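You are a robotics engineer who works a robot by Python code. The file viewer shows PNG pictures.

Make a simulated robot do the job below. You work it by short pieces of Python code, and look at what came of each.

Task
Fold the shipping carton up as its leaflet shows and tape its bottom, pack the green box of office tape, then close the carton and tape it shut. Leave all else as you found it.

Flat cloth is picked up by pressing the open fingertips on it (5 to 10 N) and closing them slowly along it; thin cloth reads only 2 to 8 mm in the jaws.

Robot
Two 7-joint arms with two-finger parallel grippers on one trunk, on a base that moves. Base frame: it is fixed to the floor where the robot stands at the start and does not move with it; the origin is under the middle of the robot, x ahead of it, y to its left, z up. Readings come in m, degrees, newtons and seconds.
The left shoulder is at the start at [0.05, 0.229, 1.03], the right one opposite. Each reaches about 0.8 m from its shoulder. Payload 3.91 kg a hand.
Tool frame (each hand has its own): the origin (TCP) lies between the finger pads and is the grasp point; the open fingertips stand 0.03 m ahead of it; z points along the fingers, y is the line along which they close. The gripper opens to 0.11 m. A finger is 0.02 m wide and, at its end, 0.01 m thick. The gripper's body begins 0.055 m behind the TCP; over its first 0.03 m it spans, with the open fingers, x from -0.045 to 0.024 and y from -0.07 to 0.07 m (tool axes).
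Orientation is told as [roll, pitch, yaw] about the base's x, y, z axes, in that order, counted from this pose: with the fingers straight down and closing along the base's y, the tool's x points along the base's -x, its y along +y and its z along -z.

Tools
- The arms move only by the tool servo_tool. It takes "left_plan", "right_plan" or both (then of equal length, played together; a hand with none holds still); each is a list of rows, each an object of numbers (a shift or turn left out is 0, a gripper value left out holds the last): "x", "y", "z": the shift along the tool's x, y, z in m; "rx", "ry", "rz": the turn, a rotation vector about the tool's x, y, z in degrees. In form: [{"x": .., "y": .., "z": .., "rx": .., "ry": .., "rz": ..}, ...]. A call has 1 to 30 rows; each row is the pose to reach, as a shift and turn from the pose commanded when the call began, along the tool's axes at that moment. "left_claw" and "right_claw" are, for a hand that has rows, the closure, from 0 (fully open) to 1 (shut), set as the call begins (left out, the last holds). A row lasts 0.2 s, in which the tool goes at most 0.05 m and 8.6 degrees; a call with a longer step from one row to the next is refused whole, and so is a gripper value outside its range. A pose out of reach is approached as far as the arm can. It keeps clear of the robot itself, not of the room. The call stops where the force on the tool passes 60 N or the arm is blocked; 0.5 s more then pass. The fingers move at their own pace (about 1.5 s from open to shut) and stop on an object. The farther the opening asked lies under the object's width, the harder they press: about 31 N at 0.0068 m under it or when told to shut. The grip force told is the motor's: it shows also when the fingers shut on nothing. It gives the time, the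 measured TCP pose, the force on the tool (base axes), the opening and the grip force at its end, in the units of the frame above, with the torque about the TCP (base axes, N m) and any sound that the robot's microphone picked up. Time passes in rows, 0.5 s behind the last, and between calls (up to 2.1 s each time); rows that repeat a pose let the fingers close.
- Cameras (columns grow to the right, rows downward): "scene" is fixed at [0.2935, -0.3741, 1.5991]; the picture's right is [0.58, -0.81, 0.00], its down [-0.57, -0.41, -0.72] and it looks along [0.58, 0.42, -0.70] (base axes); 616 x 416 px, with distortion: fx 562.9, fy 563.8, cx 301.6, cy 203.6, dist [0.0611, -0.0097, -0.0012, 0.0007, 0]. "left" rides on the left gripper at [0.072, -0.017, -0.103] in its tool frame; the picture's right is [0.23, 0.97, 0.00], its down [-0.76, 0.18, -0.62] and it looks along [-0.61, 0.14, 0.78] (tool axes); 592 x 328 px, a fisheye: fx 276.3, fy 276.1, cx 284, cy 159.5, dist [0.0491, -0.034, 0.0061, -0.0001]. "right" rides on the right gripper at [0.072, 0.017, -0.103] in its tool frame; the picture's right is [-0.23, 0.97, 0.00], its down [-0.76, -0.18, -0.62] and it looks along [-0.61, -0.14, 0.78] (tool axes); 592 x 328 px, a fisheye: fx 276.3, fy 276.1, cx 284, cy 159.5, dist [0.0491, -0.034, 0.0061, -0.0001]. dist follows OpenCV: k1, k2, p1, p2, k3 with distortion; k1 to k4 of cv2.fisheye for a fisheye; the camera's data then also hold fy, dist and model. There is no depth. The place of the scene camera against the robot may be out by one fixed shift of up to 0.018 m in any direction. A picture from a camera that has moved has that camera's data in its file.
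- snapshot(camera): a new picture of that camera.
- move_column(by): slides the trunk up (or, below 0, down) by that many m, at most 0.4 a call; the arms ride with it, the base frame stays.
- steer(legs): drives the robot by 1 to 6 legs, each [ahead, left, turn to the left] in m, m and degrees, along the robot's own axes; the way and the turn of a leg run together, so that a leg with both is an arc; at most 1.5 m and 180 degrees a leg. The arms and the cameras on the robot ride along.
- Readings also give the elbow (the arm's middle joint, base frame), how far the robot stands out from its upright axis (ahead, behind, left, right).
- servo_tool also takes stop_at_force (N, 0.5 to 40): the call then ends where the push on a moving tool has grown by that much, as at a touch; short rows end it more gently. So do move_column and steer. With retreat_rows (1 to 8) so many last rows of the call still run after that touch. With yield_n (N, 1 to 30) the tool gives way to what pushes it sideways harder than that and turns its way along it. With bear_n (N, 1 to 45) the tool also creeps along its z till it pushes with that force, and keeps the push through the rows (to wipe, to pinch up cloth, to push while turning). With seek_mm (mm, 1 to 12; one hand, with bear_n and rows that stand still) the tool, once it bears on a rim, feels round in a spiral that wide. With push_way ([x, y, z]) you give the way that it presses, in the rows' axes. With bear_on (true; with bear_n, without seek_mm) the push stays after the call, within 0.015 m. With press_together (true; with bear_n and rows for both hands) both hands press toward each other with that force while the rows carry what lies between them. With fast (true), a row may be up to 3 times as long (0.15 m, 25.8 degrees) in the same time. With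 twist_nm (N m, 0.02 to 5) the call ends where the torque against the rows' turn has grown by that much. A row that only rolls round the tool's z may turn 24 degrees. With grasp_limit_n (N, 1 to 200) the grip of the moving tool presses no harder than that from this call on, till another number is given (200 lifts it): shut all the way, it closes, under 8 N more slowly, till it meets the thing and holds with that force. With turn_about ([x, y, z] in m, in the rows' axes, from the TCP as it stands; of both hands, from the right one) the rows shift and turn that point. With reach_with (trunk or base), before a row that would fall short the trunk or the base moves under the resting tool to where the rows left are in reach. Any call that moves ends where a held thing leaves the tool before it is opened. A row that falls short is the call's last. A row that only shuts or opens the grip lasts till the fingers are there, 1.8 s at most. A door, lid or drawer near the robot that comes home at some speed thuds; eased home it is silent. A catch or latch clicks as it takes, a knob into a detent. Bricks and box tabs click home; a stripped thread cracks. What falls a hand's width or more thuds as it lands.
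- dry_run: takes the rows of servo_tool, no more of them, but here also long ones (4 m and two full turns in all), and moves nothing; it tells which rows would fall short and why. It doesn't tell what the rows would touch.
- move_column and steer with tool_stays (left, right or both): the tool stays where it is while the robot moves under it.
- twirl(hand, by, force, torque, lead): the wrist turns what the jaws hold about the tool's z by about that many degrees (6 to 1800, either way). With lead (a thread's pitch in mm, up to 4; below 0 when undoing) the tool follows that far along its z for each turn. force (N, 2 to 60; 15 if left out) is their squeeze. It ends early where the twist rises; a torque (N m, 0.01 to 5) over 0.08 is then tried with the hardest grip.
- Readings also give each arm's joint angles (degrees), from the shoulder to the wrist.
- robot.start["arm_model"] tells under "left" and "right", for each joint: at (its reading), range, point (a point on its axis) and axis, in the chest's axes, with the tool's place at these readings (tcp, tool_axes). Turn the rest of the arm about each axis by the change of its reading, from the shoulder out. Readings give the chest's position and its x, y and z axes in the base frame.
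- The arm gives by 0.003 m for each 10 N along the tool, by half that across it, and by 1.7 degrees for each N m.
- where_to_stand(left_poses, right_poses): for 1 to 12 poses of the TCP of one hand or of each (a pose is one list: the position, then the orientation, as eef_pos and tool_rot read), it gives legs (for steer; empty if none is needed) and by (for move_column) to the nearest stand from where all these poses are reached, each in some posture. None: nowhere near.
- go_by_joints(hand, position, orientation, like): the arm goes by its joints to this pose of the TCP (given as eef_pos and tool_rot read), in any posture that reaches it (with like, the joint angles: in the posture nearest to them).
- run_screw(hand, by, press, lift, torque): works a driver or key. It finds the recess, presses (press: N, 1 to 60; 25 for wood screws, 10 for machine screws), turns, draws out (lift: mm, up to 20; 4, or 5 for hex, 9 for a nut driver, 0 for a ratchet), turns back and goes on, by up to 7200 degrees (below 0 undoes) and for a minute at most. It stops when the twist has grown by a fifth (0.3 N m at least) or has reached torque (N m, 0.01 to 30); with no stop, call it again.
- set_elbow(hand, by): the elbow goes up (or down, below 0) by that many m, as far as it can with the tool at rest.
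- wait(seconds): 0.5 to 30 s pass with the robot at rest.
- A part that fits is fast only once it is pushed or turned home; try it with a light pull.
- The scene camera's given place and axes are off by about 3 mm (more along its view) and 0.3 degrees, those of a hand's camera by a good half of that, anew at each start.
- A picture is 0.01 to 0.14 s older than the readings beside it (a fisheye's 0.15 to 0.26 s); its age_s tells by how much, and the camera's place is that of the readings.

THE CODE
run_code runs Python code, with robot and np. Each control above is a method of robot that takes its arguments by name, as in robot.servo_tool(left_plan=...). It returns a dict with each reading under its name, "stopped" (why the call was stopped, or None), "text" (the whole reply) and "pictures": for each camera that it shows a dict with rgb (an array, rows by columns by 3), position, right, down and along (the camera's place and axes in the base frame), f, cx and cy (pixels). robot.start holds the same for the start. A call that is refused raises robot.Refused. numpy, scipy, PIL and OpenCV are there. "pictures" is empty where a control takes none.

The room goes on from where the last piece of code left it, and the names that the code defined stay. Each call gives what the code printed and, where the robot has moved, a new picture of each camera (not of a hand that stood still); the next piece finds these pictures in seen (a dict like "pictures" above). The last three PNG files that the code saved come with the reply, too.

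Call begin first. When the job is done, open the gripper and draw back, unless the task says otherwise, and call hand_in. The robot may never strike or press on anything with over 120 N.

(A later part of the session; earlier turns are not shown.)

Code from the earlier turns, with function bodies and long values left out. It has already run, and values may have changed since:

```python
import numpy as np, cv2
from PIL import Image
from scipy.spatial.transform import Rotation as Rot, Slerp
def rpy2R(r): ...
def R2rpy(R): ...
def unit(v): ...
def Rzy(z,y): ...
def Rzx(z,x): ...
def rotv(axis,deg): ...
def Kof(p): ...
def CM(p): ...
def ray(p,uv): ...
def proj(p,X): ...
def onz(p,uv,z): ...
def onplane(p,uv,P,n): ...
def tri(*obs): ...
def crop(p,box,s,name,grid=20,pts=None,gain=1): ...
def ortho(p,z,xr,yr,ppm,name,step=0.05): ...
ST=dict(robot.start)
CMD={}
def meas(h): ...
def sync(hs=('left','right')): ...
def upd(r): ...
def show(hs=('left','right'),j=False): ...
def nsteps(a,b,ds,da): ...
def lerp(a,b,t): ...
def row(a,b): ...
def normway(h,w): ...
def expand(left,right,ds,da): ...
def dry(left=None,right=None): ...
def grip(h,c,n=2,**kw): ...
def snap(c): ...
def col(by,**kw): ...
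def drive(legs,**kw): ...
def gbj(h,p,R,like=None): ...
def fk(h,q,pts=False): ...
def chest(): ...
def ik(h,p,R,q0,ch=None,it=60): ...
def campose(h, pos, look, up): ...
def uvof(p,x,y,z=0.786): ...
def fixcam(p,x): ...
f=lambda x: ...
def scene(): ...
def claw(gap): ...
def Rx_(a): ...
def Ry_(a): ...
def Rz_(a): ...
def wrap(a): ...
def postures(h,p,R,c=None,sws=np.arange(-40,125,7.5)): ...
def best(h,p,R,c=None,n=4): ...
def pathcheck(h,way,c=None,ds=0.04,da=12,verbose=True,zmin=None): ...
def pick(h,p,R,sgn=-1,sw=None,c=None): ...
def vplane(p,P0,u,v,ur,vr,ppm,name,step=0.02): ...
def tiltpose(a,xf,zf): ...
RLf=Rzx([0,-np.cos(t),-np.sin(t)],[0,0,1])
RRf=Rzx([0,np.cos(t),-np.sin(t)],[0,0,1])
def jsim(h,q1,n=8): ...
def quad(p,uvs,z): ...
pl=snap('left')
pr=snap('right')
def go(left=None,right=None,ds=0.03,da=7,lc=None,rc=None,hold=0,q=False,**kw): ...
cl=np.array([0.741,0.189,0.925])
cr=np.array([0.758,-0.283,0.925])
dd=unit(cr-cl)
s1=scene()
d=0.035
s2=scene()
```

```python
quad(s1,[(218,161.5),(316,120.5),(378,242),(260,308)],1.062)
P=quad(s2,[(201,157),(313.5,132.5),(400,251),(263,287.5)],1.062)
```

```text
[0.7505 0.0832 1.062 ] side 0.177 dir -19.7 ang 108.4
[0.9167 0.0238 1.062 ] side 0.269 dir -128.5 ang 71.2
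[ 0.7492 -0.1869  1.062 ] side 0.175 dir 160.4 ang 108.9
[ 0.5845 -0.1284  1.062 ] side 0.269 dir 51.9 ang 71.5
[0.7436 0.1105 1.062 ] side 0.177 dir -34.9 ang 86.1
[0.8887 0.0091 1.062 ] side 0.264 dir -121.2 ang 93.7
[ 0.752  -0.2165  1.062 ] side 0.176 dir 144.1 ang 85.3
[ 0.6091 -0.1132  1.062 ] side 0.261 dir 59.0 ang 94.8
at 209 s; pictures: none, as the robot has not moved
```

```python
go(left=([0.746,0.150,0.925],RLf),right=([0.754,-0.252,0.925],RRf),ds=0.004)
go(left=([0.747,0.108,0.925],RLf),right=([0.753,-0.2045,0.925],RRf),ds=0.003,hold=5)
s1=scene(); crop(s1,(180,100,420,330),4,'a.png')
go(left=([0.745,0.165,0.925],RLf),right=([0.755,-0.26,0.925],RRf),ds=0.004,hold=10)
s2=scene(); crop(s2,(180,100,420,330),4,'b.png')
```

```text
l p [0.7448 0.1526 0.9227] r [1.4, 84.9, 91.5] F [-0.3, 0.0, 0.5] T [0.02, -0.04, 0.0] gap 0.0048 g 0.1
r p [ 0.7538 -0.252   0.9265] r [-1.2, 84.7, -91.6] F [-0.6, 1.3, 0.0] T [-0.01, 0.0, -0.01] gap 0.0049 g 0.0
l p [0.7465 0.1094 0.9222] r [1.4, 84.9, 91.6] F [-0.3, 1.0, 0.2] T [-0.01, -0.02, 0.0] gap 0.0048 g 0.0
r p [ 0.7549 -0.2045  0.9265] r [-1.6, 84.7, -91.8] F [-0.2, -1.0, -1.1] T [0.0, -0.05, -0.02] gap 0.005 g 0.2
l p [0.7452 0.1662 0.9222] r [1.3, 84.9, 91.5] F [0.0, 0.7, -0.4] T [0.0, -0.02, -0.01] gap 0.0048 g 0.0
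r p [ 0.7548 -0.2583  0.9267] r [-1.6, 84.7, -91.9] F [0.7, 0.2, -0.8] T [-0.02, -0.01, 0.01] gap 0.0049 g 0.1
at 219 s; pictures: scene, right, left, a.png, b.png
```

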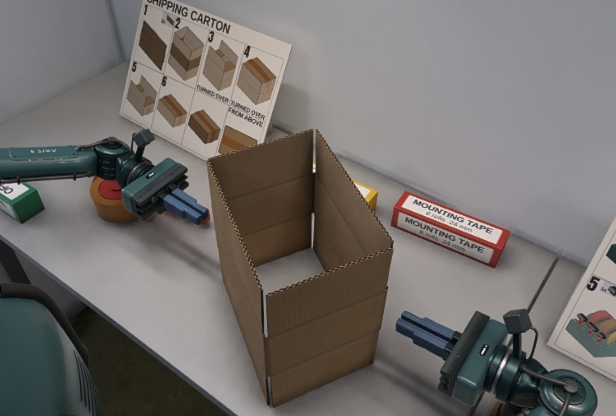

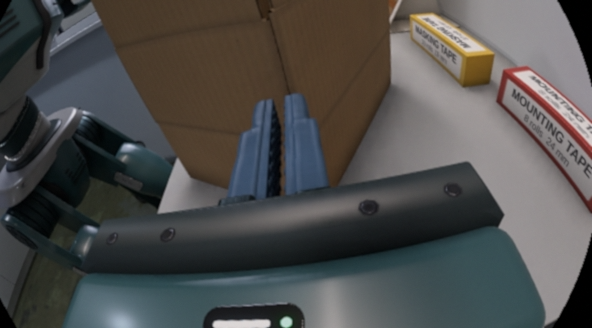

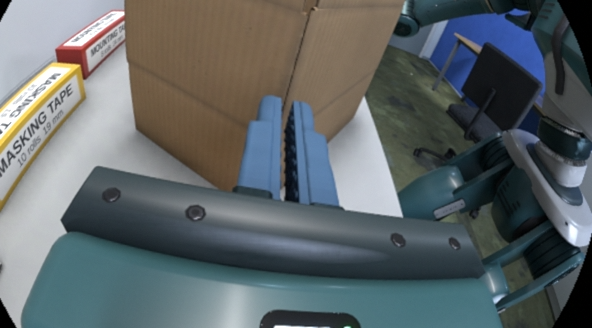

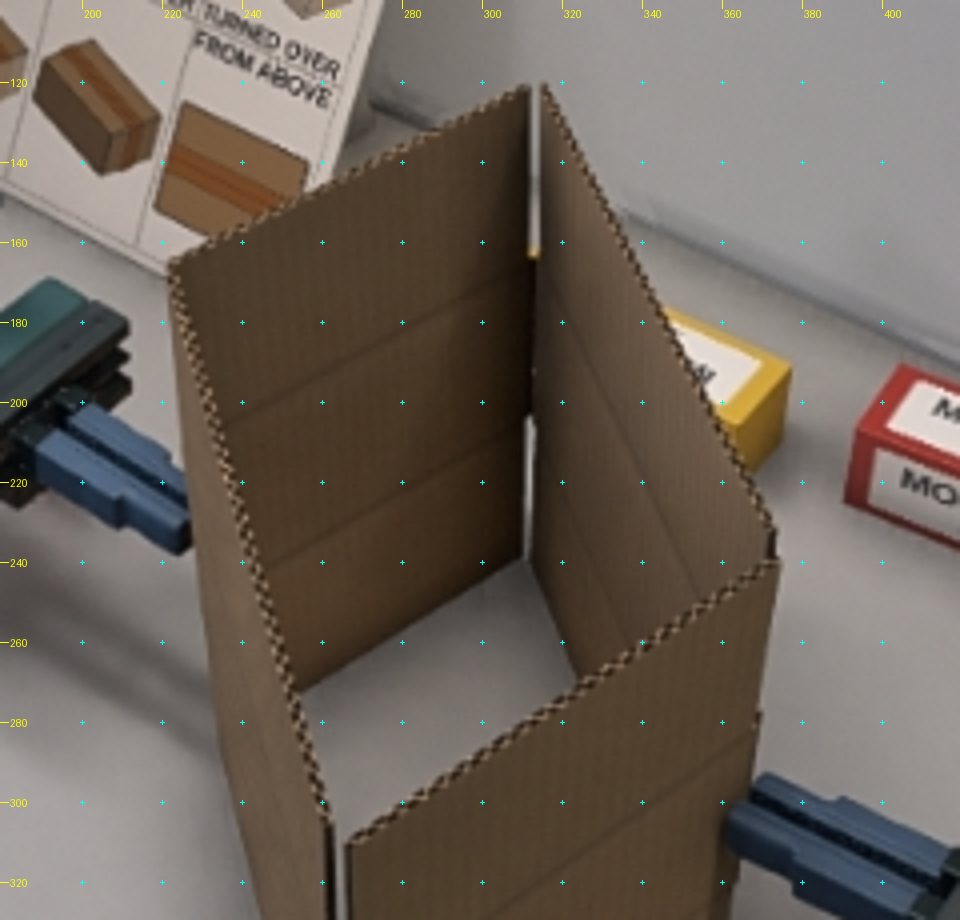

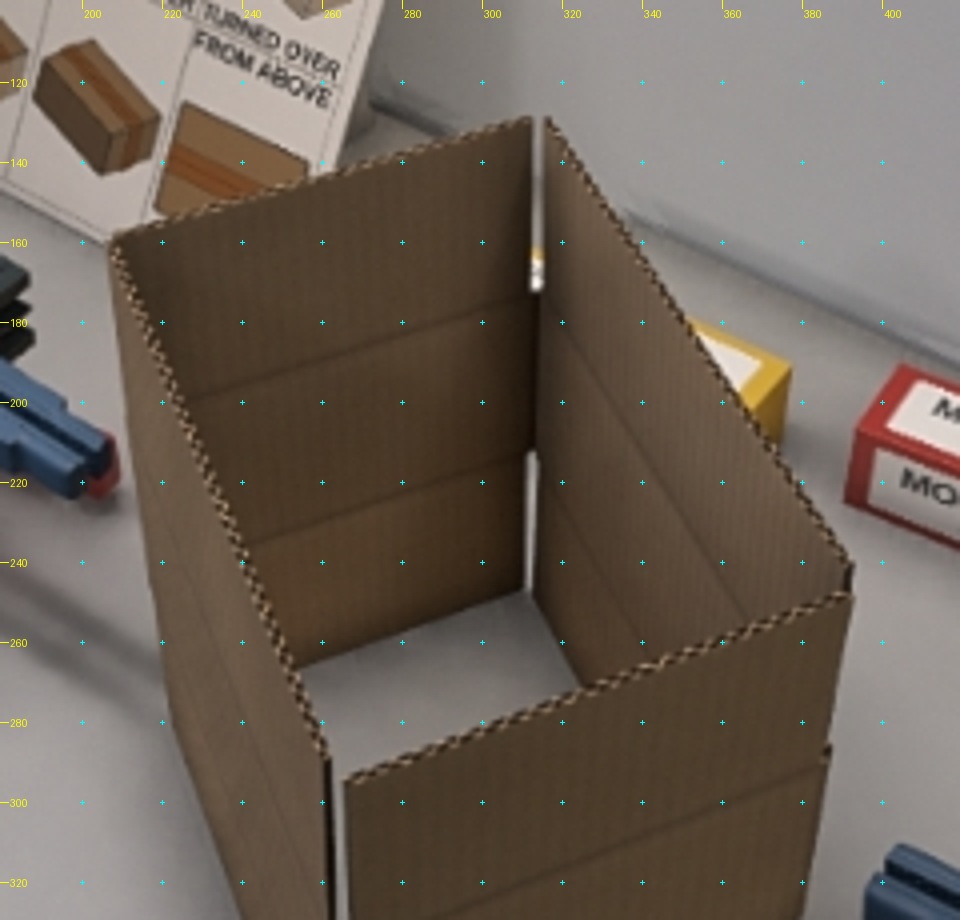

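```python
P=quad(s2,[(207,159),(315,128),(394,247),(263,295.5)],1.062)
print(P.mean(0))
for uv in[(223,281),(312,246.5),(272,408),(374,362)]: print(onz(s2,uv,0.78))
```

```text
[0.7453 0.1002 1.062 ] side 0.177 dir -29.3 ang 94.1
[0.8995 0.0138 1.062 ] side 0.265 dir -123.4 ang 85.8
[ 0.7535 -0.2073  1.062 ] side 0.176 dir 150.5 ang 93.9
[ 0.6001 -0.1203  1.062 ] side 0.264 dir 56.6 ang 86.2
[ 0.7496 -0.0534  1.062 ]
[0.7387 0.1011 0.78  ]
[0.9004 0.0171 0.78  ]
[ 0.6018 -0.1178  0.78  ]
[ 0.7569 -0.2037  0.78  ]
at 219 s; pictures: none, as the robot has not moved
```

```python
c0=np.array([0.7496,-0.0534,0.925]); hl=np.array([0.7435,0.1025,0.925])-c0
def pinch(a,c,sq,ha):
    Ra=rotv([0,0,1],a); Rh=rotv([0,0,1],ha); v=Ra@(hl-unit(hl)*sq)
    return (c+v-Rh@np.array([0,-0.03,0]),Rh@RLf),(c-v-Rh@np.array([0,0.03,0]),Rh@RRf)
c1=np.array([0.73,-0.03,0.925])
W=[pinch(32*t,c0+(c1-c0)*t,0.004,12*t) for t in np.linspace(0,1,7)]
dry(left=[w[0] for w in W],right=[w[1] for w in W])
```

```text
every row is in reach
at 219 s; pictures: scene
```

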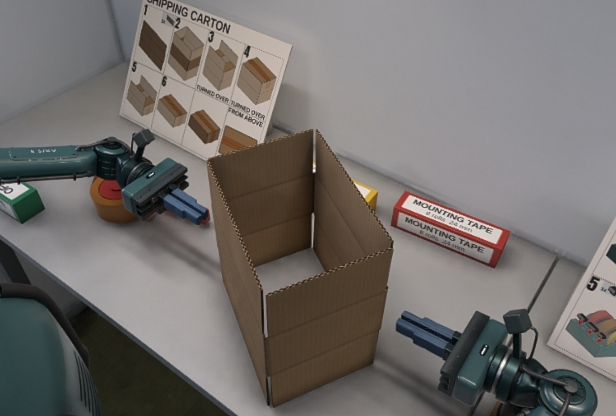

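```python
go(left=W[0][0],right=W[0][1],ds=0.004,hold=2)
go(left=[w[0] for w in W[1:]],right=[w[1] for w in W[1:]],ds=0.005,hold=3)
w=pinch(32,c1,-0.03,12)
go(left=w[0],right=w[1],ds=0.005,hold=4)
s2=scene(); crop(s2,(160,100,440,340),4,'b.png')
```

```text
l p [0.7436 0.1298 0.9227] r [1.1, 84.7, 91.3] F [-0.6, 0.2, 0.1] T [-0.02, -0.02, 0.02] gap 0.0048 g 0.1
r p [ 0.7562 -0.2352  0.9265] r [-1.6, 84.7, -91.9] F [0.5, -0.7, 0.3] T [0.03, 0.02, 0.0] gap 0.0049 g 0.0
l p [0.639  0.1262 0.9214] r [0.3, 84.8, 102.1] F [0.1, -0.3, 0.3] T [-0.01, 0.0, -0.01] gap 0.0048 g 0.1
r p [ 0.8231 -0.1851  0.9265] r [0.6, 85.2, -77.7] F [-0.8, -0.6, -0.8] T [0.04, 0.02, 0.01] gap 0.0049 g 0.2
>> ['right hand out of reach, approached as far as the arm can: row 6 (row 6: the arm is stretched; short by 0.005 m and 0.0 degrees)']
!! short right 0.0095 0.3
l p [0.6223 0.1498 0.9232] r [0.0, 84.6, 101.9] F [0.3, 0.1, -0.1] T [0.03, 0.02, -0.01] gap 0.0048 g 0.1
r p [ 0.8348 -0.2063  0.9275] r [0.6, 85.2, -77.6] F [0.8, 0.5, 0.3] T [0.0, -0.05, -0.01] gap 0.0049 g 0.0
at 228 s; pictures: scene, right, left, b.png
```

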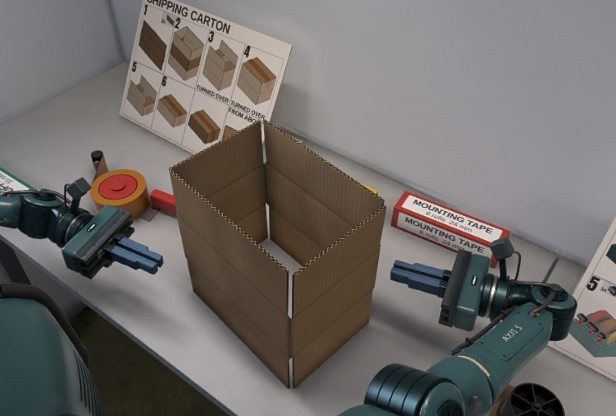

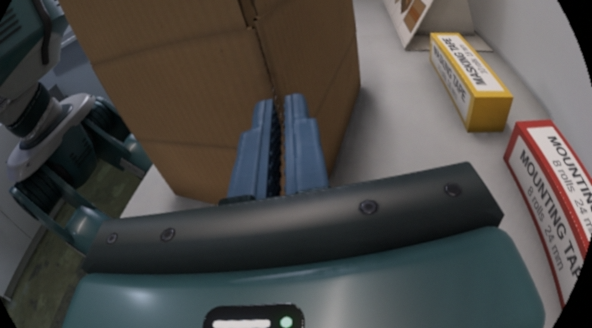

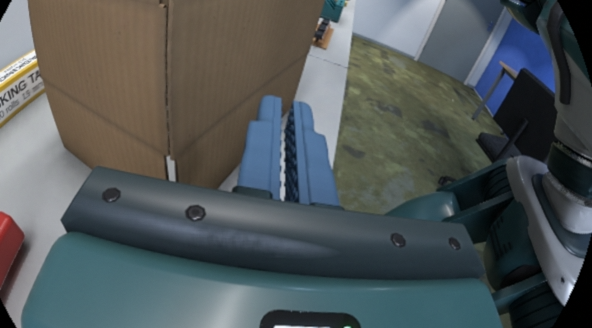

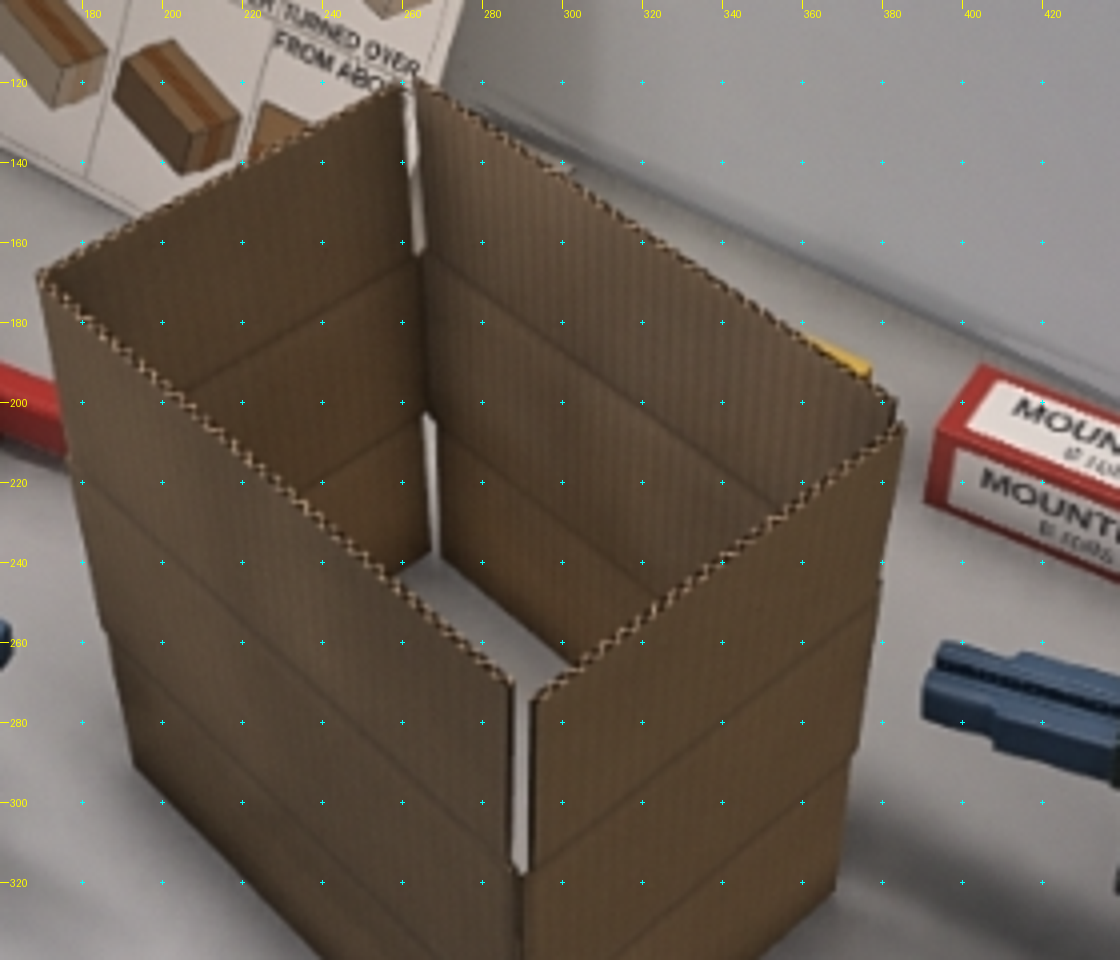

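```python
P=quad(s2,[(169,168),(262,118.5),(386,202),(291,275)],1.062)
print(P.mean(0))
Pb=quad(s2,[(193,291),(268,237),(369,321),(291,390)],0.78)
print(Pb.mean(0))
```

```text
[0.6985 0.1309 1.062 ] side 0.176 dir -11.0 ang 91.0
[0.8712 0.0972 1.062 ] side 0.262 dir -101.6 ang 89.4
[ 0.8184 -0.1591  1.062 ] side 0.178 dir 170.2 ang 91.9
[ 0.643  -0.1289  1.062 ] side 0.266 dir 77.9 ang 87.7
[ 0.7578 -0.015   1.062 ]
[0.691  0.1298 0.78  ] side 0.182 dir -9.1 ang 92.0
[0.8707 0.1012 0.78  ] side 0.264 dir -101.4 ang 87.7
[ 0.8187 -0.1579  0.78  ] side 0.181 dir 169.2 ang 90.6
[ 0.6413 -0.1241  0.78  ] side 0.259 dir 78.9 ang 89.7
[ 0.7554 -0.0127  0.78  ]
at 228 s; pictures: none, as the robot has not moved
```

```python
def frame(c,ang):
    e1=np.array([np.cos(np.radians(ang)),np.sin(np.radians(ang)),0]); e2=np.array([e1[1],-e1[0],0])
    return np.array([c[0],c[1],0.]),e1,e2
UP=np.array([0,0,1.])
def flappose(H,u,al,r,tilt,off=0,cam=1):
    # H hinge point, u inward unit, al flap angle from upright, tilt of fingers from vertical (pointing inward)
    a=np.radians(al); t=np.radians(tilt)
    d=u*np.sin(a)+UP*np.cos(a); n=-u*np.cos(a)+UP*np.sin(a)
    z=u*np.sin(t)-UP*np.cos(t); x=(u*np.cos(t)+UP*np.sin(t))*cam
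    tip=H+r*d+n*(0.002+0.009*abs(x@n)+off)
    return tip-0.03*z,Rzx(z,x)
C,e1,e2=frame([0.756,-0.014],78.6)
HL=C+e1*0.131+UP*0.966; HR=C-e1*0.131+UP*0.966
go(left=([0.62,0.22,1.0],RLf),right=([0.76,-0.26,1.0],RRf),lc=1,rc=1,grasp_limit_n=10)
col(0.09,tool_stays='both')
drive([[0.05,0,0]],tool_stays='both')
pl=flappose(HL,-e1,0,0.055,45,0.025); pr=flappose(HR,e1,0,0.055,45,0.025)
als=list(range(0,119,9))
dry(left=[([0.70,0.24,1.04],pl[1]),pl]+[flappose(HL,-e1,a,0.055,45) for a in als],right=[([0.74,-0.26,1.04],pr[1]),pr]+[flappose(HR,e1,a,0.055,45) for a in als])
show(j=True)
```

```text
!! off left 0.0064 0.5
l p [0.623 0.216 0.996] r [0.3, 84.5, 90.4] F [0.8, 0.2, 1.2] T [0.01, 0.0, -0.02] gap 0.0 g 13.7
r p [ 0.7609 -0.2563  1.0029] r [-3.1, 84.5, -93.2] F [-0.1, -0.6, -0.3] T [0.04, -0.01, 0.01] gap 0.0 g 12.5
l p [0.6214 0.2153 0.9954] r [0.4, 84.7, 90.4] F [0.6, -0.1, 0.6] T [0.04, -0.03, -0.03] gap 0.0 g 13.1
r p [ 0.7605 -0.2563  1.0003] r [-2.6, 84.6, -92.3] F [0.1, 0.0, 0.2] T [-0.01, 0.0, 0.05] gap 0.0 g 13.2
chest [0.2676, -0.0008, 1.2197]
l p [0.6212 0.2161 0.9962] r [0.9, 84.7, 91.1] F [0.2, 0.0, 0.7] T [0.01, 0.0, 0.01] gap 0.0 g 12.8
r p [ 0.76   -0.2564  1.0008] r [-2.6, 84.6, -92.3] F [-0.4, 0.7, -0.4] T [0.02, 0.02, 0.0] gap 0.0 g 12.7
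base [0.314, -0.0011, -0.7]
every row is in reach
l p [0.6212 0.2161 0.9962] r [0.9, 84.7, 91.1] F [0.2, 0.0, 0.7] T [0.01, 0.0, 0.01] gap 0.0 g 12.8 J [36.8, 84.0, -75.2, 112.7, -6.3, 57.8, -125.2] el [0.4034, 0.5346, 1.1831]
r p [ 0.76   -0.2564  1.0008] r [-2.6, 84.6, -92.3] F [-0.4, 0.7, -0.4] T [0.02, 0.02, 0.0] gap 0.0 g 12.7 J [19.5, 38.8, -6.9, 79.9, -55.9, 92.5, -82.7] el [0.4611, -0.4234, 0.9955]
at 234 s; pictures: scene, right, left
```

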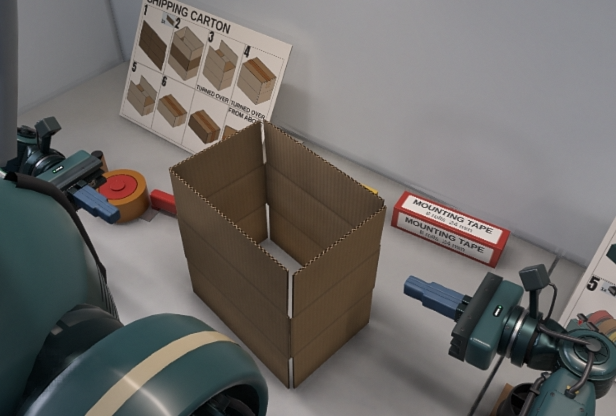

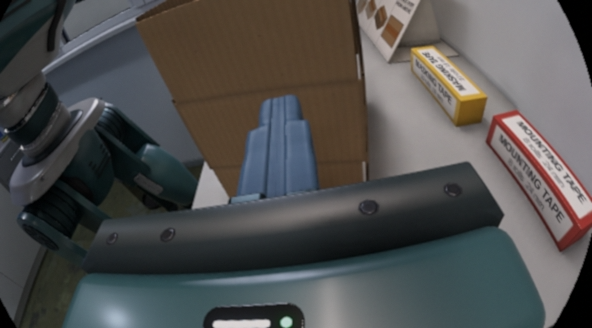

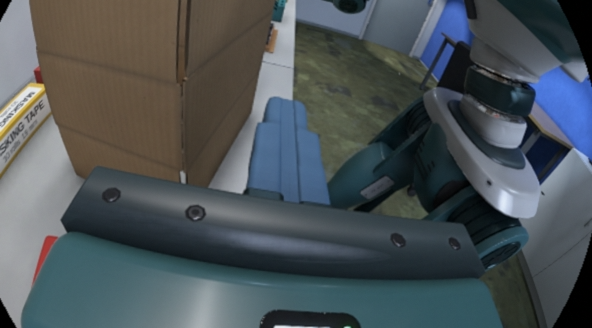

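```python
go(left=[([0.72,0.22,1.03],pl[1]),pl],right=[([0.74,-0.24,1.03],pr[1]),pr],ds=0.02,hold=2)
show(j=True)
als=list(range(0,55,6))
go(left=[flappose(HL,-e1,a,0.055,45) for a in als],right=[flappose(HR,e1,a,0.055,45) for a in als],ds=0.005,hold=3)
```

```text
l p [0.7929 0.1657 1.0395] r [-0.1, 44.8, 78.2] F [0.3, -0.1, 0.0] T [-0.02, 0.0, 0.0] gap 0.0 g 13.2
r p [ 0.7197 -0.1953  1.0414] r [-0.2, 45.2, -101.8] F [0.5, -0.2, -0.1] T [0.01, 0.05, 0.03] gap 0.0 g 12.4
l p [0.7929 0.1657 1.0395] r [-0.1, 44.8, 78.2] F [0.3, -0.1, 0.0] T [-0.02, 0.0, 0.0] gap 0.0 g 13.2 J [71.2, 52.1, -71.3, 90.0, -59.9, 75.6, -69.7] el [0.5668, 0.4579, 1.1606]
r p [ 0.7197 -0.1953  1.0414] r [-0.2, 45.2, -101.8] F [0.5, -0.2, -0.1] T [0.01, 0.05, 0.03] gap 0.0 g 12.4 J [26.2, 53.9, -18.9, 118.6, -85.7, 79.0, -37.9] el [0.4609, -0.4784, 1.06]
l p [0.778  0.0948 1.0236] r [-0.4, 44.6, 78.2] F [1.0, 5.8, 2.0] T [0.15, -0.02, -0.02] gap 0.0 g 13.2
r p [ 0.7335 -0.1234  1.0252] r [0.2, 44.9, -101.7] F [-0.8, -6.2, 1.5] T [-0.16, 0.01, -0.05] gap 0.0 g 12.3
at 242 s; pictures: scene, right, left
```

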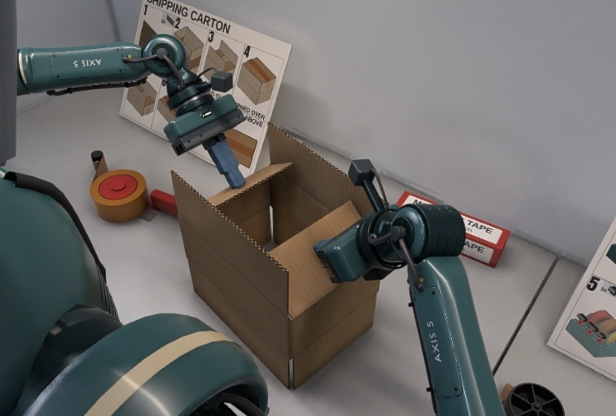

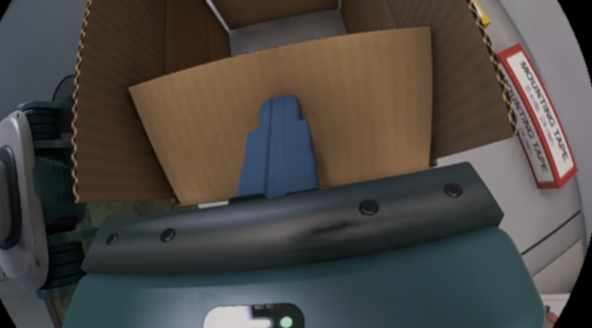

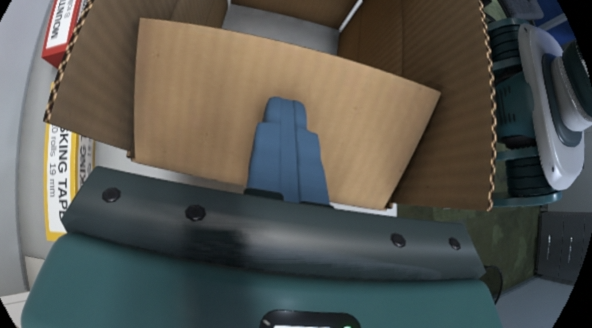

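```python
for als in(range(60,91,6),range(96,117,5)):
    go(left=[flappose(HL,-e1,a,0.057,45) for a in als],right=[flappose(HR,e1,a,0.057,45) for a in als],ds=0.005,hold=3)
s1=scene(); pl1=snap('left')
Image.fromarray(np.vstack([s1['rgb'][:,:592],pl1['rgb']])).save('a.png')
als=range(110,50,-10)
go(left=[flappose(HL,-e1,a,0.057,45) for a in als],right=[flappose(HR,e1,a,0.057,45) for a in als],ds=0.008,hold=3)
```

```text
l p [0.7746 0.079  0.9995] r [-0.4, 44.9, 78.0] F [-0.4, 2.4, 3.9] T [0.01, 0.02, 0.01] gap 0.0 g 13.4
r p [ 0.7369 -0.1074  0.9989] r [0.3, 45.3, -101.3] F [-0.6, -2.6, 4.2] T [-0.02, -0.02, 0.0] gap 0.0 g 12.4
l p [0.7754 0.0783 0.9734] r [-0.3, 45.4, 77.9] F [-0.4, -2.2, 4.0] T [-0.07, 0.03, 0.0] gap 0.0 g 13.2
r p [ 0.7352 -0.1057  0.9754] r [0.2, 45.4, -101.4] F [0.3, 1.0, 2.6] T [0.09, -0.04, 0.02] gap 0.0 g 12.9
l p [0.7775 0.0881 1.0188] r [-0.2, 44.8, 78.1] F [0.8, 0.0, -0.4] T [0.03, 0.02, -0.02] gap 0.0 g 13.4
r p [ 0.735  -0.1161  1.0182] r [0.0, 45.0, -101.5] F [0.2, 0.2, -0.5] T [-0.01, -0.01, -0.02] gap 0.0 g 13.0
at 250 s; pictures: scene, right, left, a.png
```

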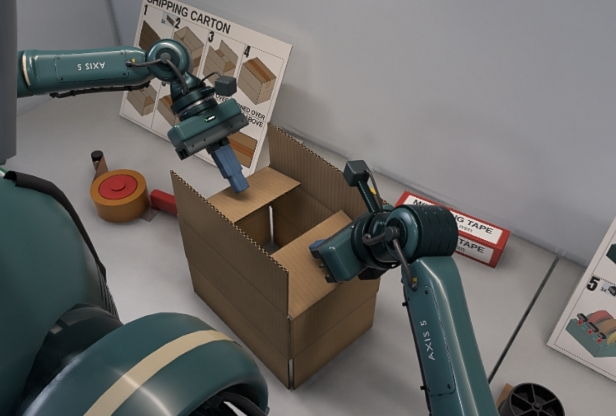

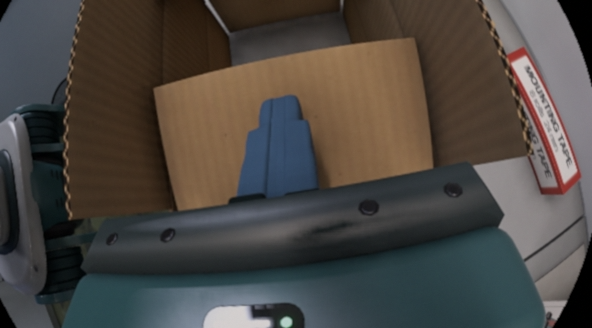

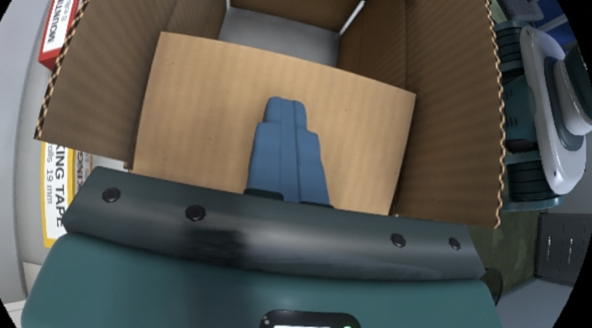

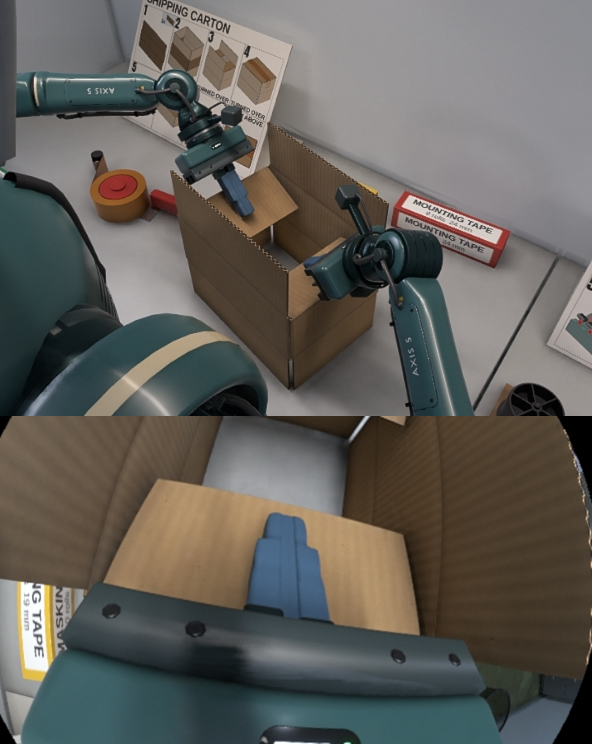

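```python
def loc(X): X=np.array(X)-C; return np.array([X@e1,X@e2,X[2]])
def flapang(p,uv,side,end):
    X=loc(onplane(p,uv,C+e2*0.085*side,e2)); u=0.131-X[0]*end; v=X[2]-0.966
    return round(np.degrees(np.arctan2(u,v)),1),round(np.hypot(u,v),3)
s=scene(); pl1b=snap('left'); pr1=snap('right')
print('pressed',flapang(s1,(298,206),1,1))
print(flapang(s,(301,182),1,1),flapang(pl1b,(161,32),1,1),flapang(pl1b,(415,93),-1,1))
print(flapang(s,(343,210),1,-1),flapang(pr1,(415,38),1,-1),flapang(pr1,(154,88),-1,-1))
```

```text
pressed (np.float64(109.4), np.float64(0.094))
(np.float64(74.1), np.float64(0.101)) (np.float64(75.6), np.float64(0.093)) (np.float64(70.7), np.float64(0.088))
(np.float64(66.3), np.float64(0.08)) (np.float64(68.4), np.float64(0.085)) (np.float64(73.4), np.float64(0.092))
at 250 s; pictures: none, as the robot has not moved
```

```python
als=[60,70,80,90,100,108,116,122,128,132]; tl=[35,28]+[25]*8
go(left=[flappose(HL,-e1,a,0.062,t) for a,t in zip(als,tl)],right=[flappose(HR,e1,a,0.062,t) for a,t in zip(als,tl)],ds=0.006,da=3,hold=3)
s1=scene(); pl1=snap('left')
upd(robot.wait(seconds=2)); show()
upd(robot.wait(seconds=4)); show()
Image.fromarray(np.vstack([s1['rgb'][:,:592],pl1['rgb']])).save('a.png')
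als=range(120,50,-10)
go(left=[flappose(HL,-e1,a,0.06,25) for a in als],right=[flappose(HR,e1,a,0.06,25) for a in als],ds=0.008,hold=3)
```

```text
l p [0.7729 0.0735 0.9603] r [0.0, 25.1, 78.2] F [-0.6, -2.9, 3.8] T [-0.11, 0.0, -0.02] gap 0.0 g 13.6
r p [ 0.738  -0.1013  0.9629] r [0.1, 25.4, -101.3] F [0.3, 3.0, 3.2] T [0.1, 0.01, 0.0] gap 0.0 g 12.5
l p [0.773  0.0738 0.96  ] r [0.0, 25.1, 78.2] F [0.0, -2.0, 2.8] T [-0.06, 0.03, 0.03] gap 0.0 g 13.6
r p [ 0.7379 -0.1016  0.9626] r [0.1, 25.2, -101.4] F [1.4, 2.0, 3.0] T [0.07, -0.05, -0.02] gap 0.0 g 13.0
l p [0.7728 0.0734 0.9597] r [0.0, 25.0, 78.3] F [-1.3, -1.1, 2.6] T [-0.09, 0.05, 0.01] gap 0.0 g 13.4
r p [ 0.7385 -0.1012  0.9604] r [0.0, 25.2, -101.7] F [0.0, 2.7, 2.1] T [0.06, -0.02, 0.01] gap 0.0 g 12.6
l p [0.7737 0.077  1.025 ] r [0.0, 24.9, 78.3] F [-0.4, 0.0, -0.1] T [0.0, -0.02, 0.04] gap 0.0 g 13.3
r p [ 0.7347 -0.1049  1.0262] r [0.0, 24.9, -101.6] F [0.3, 1.4, 0.0] T [0.0, 0.01, 0.0] gap 0.0 g 13.2
at 264 s; pictures: scene, right, left, a.png
```

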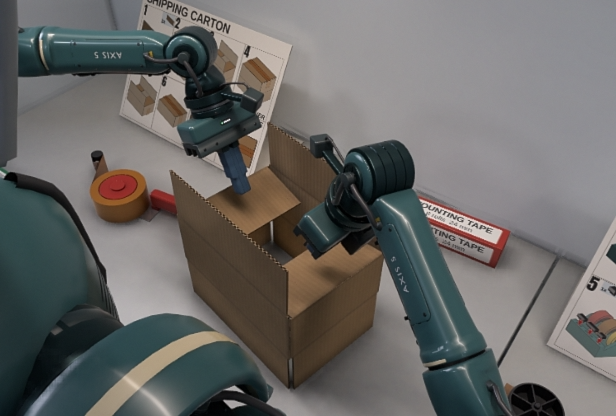

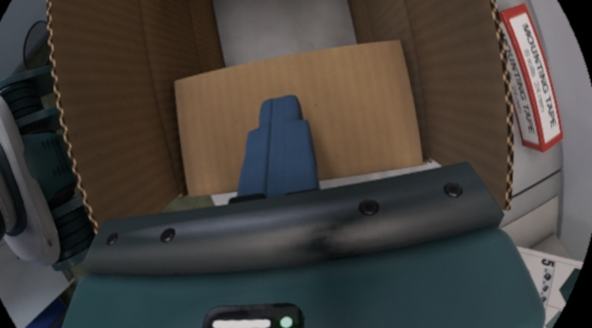

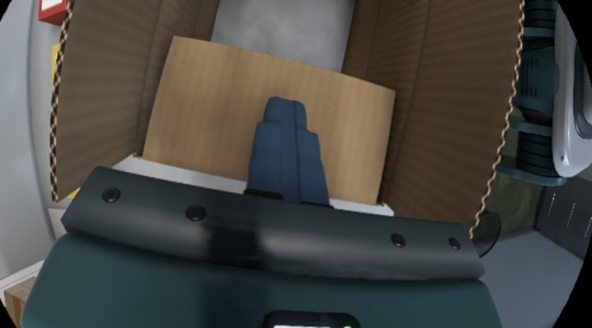

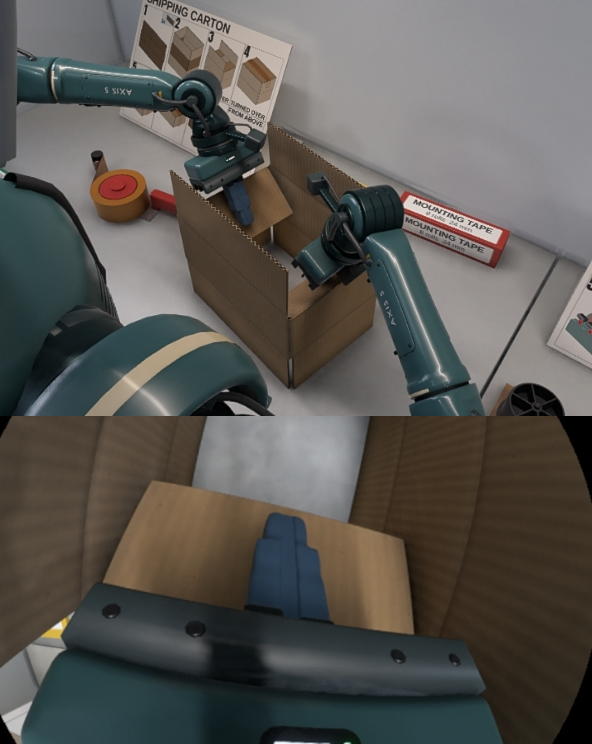

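```python
s=scene(); pl1b=snap('left'); pr1=snap('right')
print('pressed',flapang(s1,(293,217),1,1))
print(flapang(s,(300,202),1,1),flapang(pl1b,(174,36),1,1),flapang(pl1b,(395,91),-1,1))
print(flapang(pr1,(401,41),1,-1),flapang(pr1,(175,80),-1,-1))
upd(robot.wait(seconds=15))
pl2=snap('left')
Image.fromarray(np.vstack([pl1b['rgb'][:200],pl2['rgb'][:200]])).save('a.png')
```

```text
pressed (np.float64(131.6), np.float64(0.101))
(np.float64(101.1), np.float64(0.096)) (np.float64(103.0), np.float64(0.094)) (np.float64(96.4), np.float64(0.085))
(np.float64(94.6), np.float64(0.083)) (np.float64(101.7), np.float64(0.094))
at 279 s; pictures: scene, a.png
```

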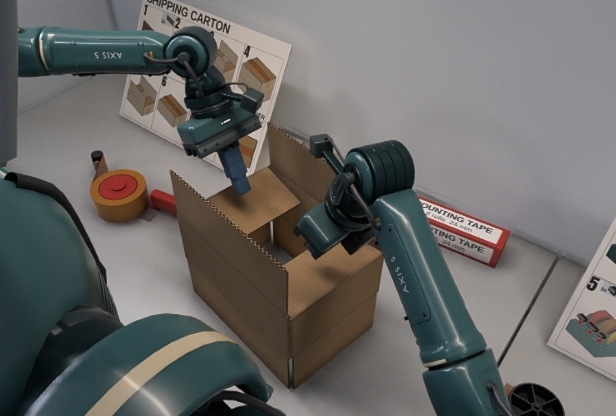

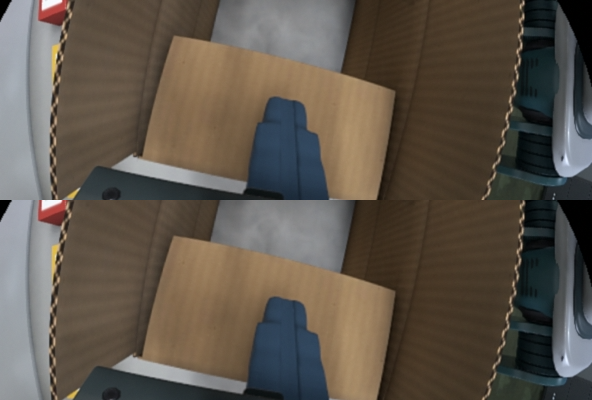

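```python
def sidepose(H,u,w,al,r,tilt,off=0):
    # flap with hinge H, inward u; fingers lean by tilt, pointing along w (along the hinge)
    a=np.radians(al); t=np.radians(tilt)
    d=u*np.sin(a)+UP*np.cos(a); n=-u*np.cos(a)+UP*np.sin(a)
    z=w*np.sin(t)-UP*np.cos(t); x=w*np.cos(t)+UP*np.sin(t); R=Rzx(z,x)
    tip=H+r*d+n*(0.002+0.008*abs(x@n)+0.009*abs(R[:,1]@n)+off)
    return tip-0.03*z,R
HN=C-e2*0.088+UP*0.970; HF=C+e2*0.088+UP*0.970
pl=sidepose(HN,e2,-e1,0,0.07,40,0.02); pr=sidepose(HF,-e2,e1,0,0.07,40,0.02)
ul=(CMD['left'][0]+[0,0.02,0.10],pl[1]); ur=(CMD['right'][0]+[0,-0.02,0.10],pr[1])
als=list(range(0,91,9))
dry(left=[ul,(pl[0]+[0,0,0.07],pl[1]),pl]+[sidepose(HN,e2,-e1,a,0.07,40) for a in als],right=[ur,(pr[0]+[0,0,0.07],pr[1]),pr]+[sidepose(HF,-e2,e1,a,0.07,40) for a in als])
```

```text
every row is in reach
at 279 s; pictures: scene
```

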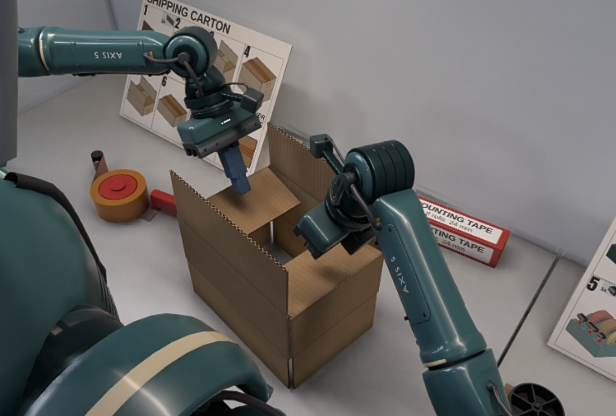

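```python
go(left=[ul,(pl[0]+[0,0,0.07],pl[1])],right=[ur,(pr[0]+[0,0,0.07],pr[1])],ds=0.02,hold=2)
go(left=pl,right=pr,ds=0.01,hold=2)
s=scene(); Image.fromarray(s['rgb']).save('a.png')
als=list(range(0,46,5))
go(left=[sidepose(HN,e2,-e1,a,0.07,40) for a in als],right=[sidepose(HF,-e2,e1,a,0.07,40) for a in als],ds=0.004,hold=3)
```

```text
l p [0.6409 0.0259 1.1321] r [0.1, 40.1, 78.5] F [0.6, -0.6, 0.1] T [0.04, 0.0, 0.04] gap 0.0 g 13.5
r p [ 0.8693 -0.0565  1.1317] r [0.0, 40.2, -101.4] F [-0.5, 0.5, 0.8] T [0.01, 0.03, 0.02] gap 0.0 g 12.7
l p [0.6434 0.0293 1.064 ] r [0.2, 40.0, 78.5] F [0.2, -0.1, 0.0] T [0.03, 0.04, -0.01] gap 0.0 g 13.8
r p [ 0.8683 -0.0585  1.063 ] r [0.0, 40.2, -101.5] F [-0.4, -0.5, 0.4] T [0.0, 0.0, 0.02] gap 0.0 g 12.5
l p [0.7092 0.0138 1.0513] r [0.8, 40.0, 78.6] F [-7.3, 1.6, 0.9] T [0.03, 0.17, -0.07] gap 0.0 g 13.7
r p [ 0.8015 -0.0437  1.0503] r [0.7, 40.2, -101.4] F [7.4, -2.5, 0.7] T [-0.03, -0.19, -0.06] gap 0.0 g 12.9
at 290 s; pictures: scene, right, left, a.png
```

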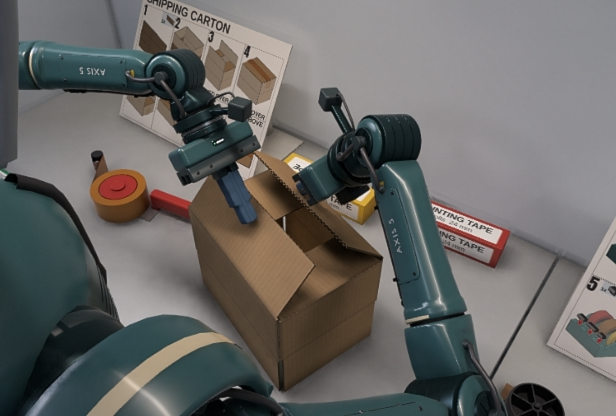

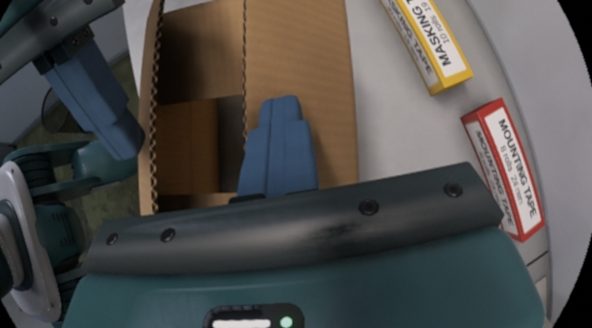

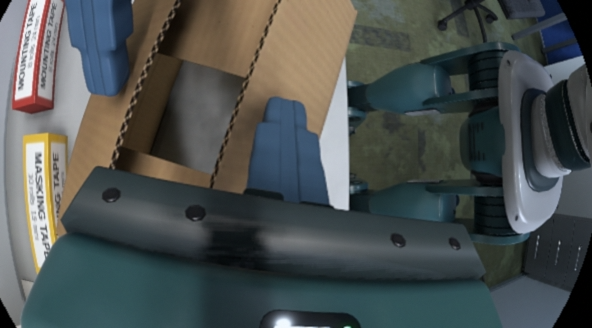

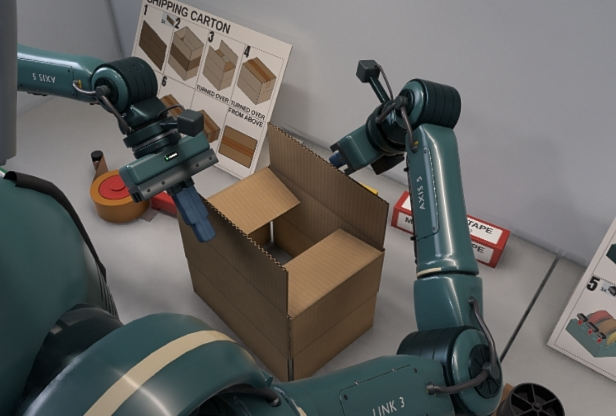

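```python
s=scene(); crop(s,(170,140,400,400),4,'a.png')
Pq=quad(s,[(188.5,207),(383,258),(278,320)],0.97)
Pq=quad(s,[(204,281),(371,325),(283,392)],0.78)
```

```text
[0.7168 0.1283 0.97  ] side 0.314 dir -74.0 ang 35.3
[ 0.8031 -0.1733  0.97  ] side 0.181 dir 161.0 ang 55.1
[ 0.6315 -0.1143  0.97  ] side 0.257 dir 70.6 ang 89.6
[0.7188 0.1292 0.78  ] side 0.309 dir -72.1 ang 37.5
[ 0.8138 -0.1647  0.78  ] side 0.189 dir 165.1 ang 57.1
[ 0.6316 -0.116   0.78  ] side 0.260 dir 70.4 ang 85.4
at 290 s; pictures: a.png
```

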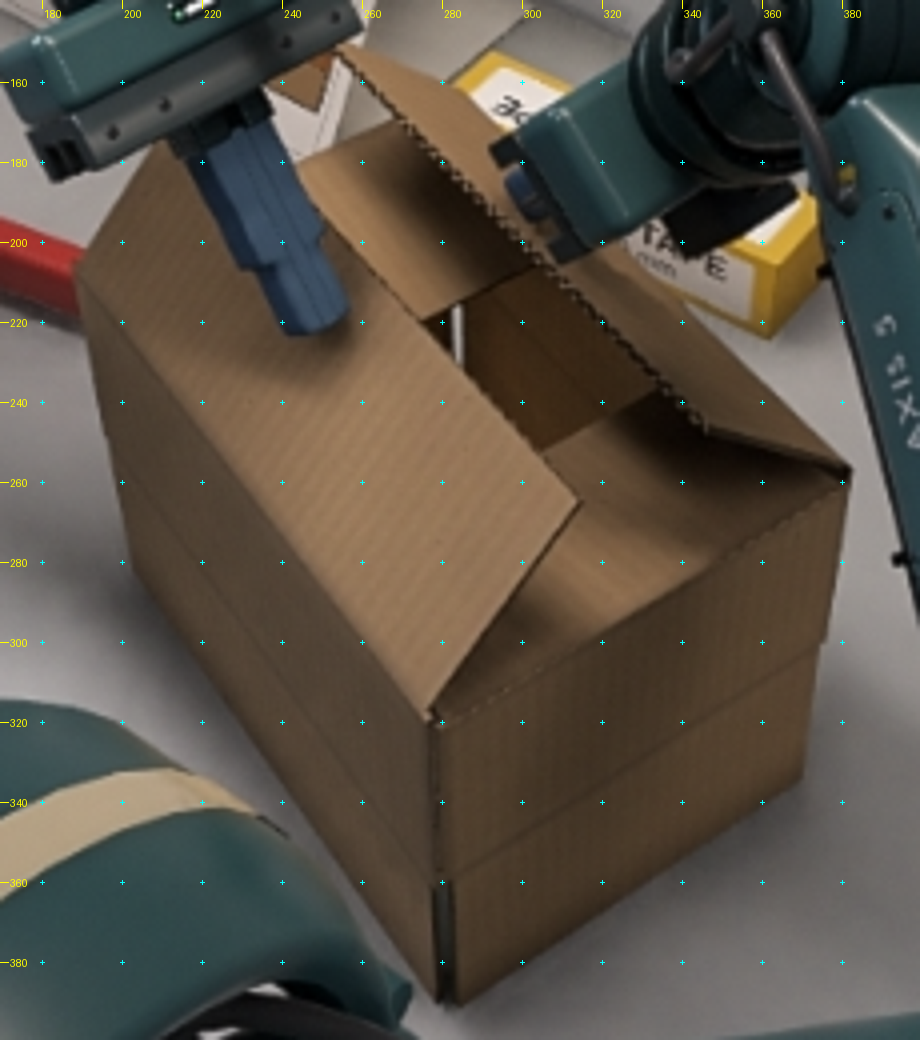

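```python
for als in(range(50,76,5),range(78,89,2)):
    go(left=[sidepose(HN,e2,-e1,a,0.068,40) for a in als],right=[sidepose(HF,-e2,e1,a,0.068,40) for a in als],ds=0.004,hold=3)
s=scene(); crop(s,(170,140,400,400),4,'a.png')
```

```text
l p [0.7329 0.0106 1.0207] r [0.5, 40.1, 78.6] F [-5.0, 3.3, 3.0] T [0.01, 0.08, -0.02] gap 0.0 g 13.3
r p [ 0.777  -0.0384  1.0216] r [0.6, 40.3, -101.5] F [4.1, -0.6, 2.6] T [0.0, -0.09, -0.07] gap 0.0 g 12.6
l p [0.7381 0.0081 1.0049] r [0.0, 40.4, 78.3] F [-1.9, -0.1, 4.5] T [-0.08, 0.06, -0.06] gap 0.0 g 13.3
r p [ 0.7707 -0.0383  1.0055] r [0.2, 40.4, -101.3] F [1.0, 0.4, 3.5] T [0.09, -0.02, 0.03] gap 0.0 g 12.7
at 295 s; pictures: scene, right, left, a.png
```

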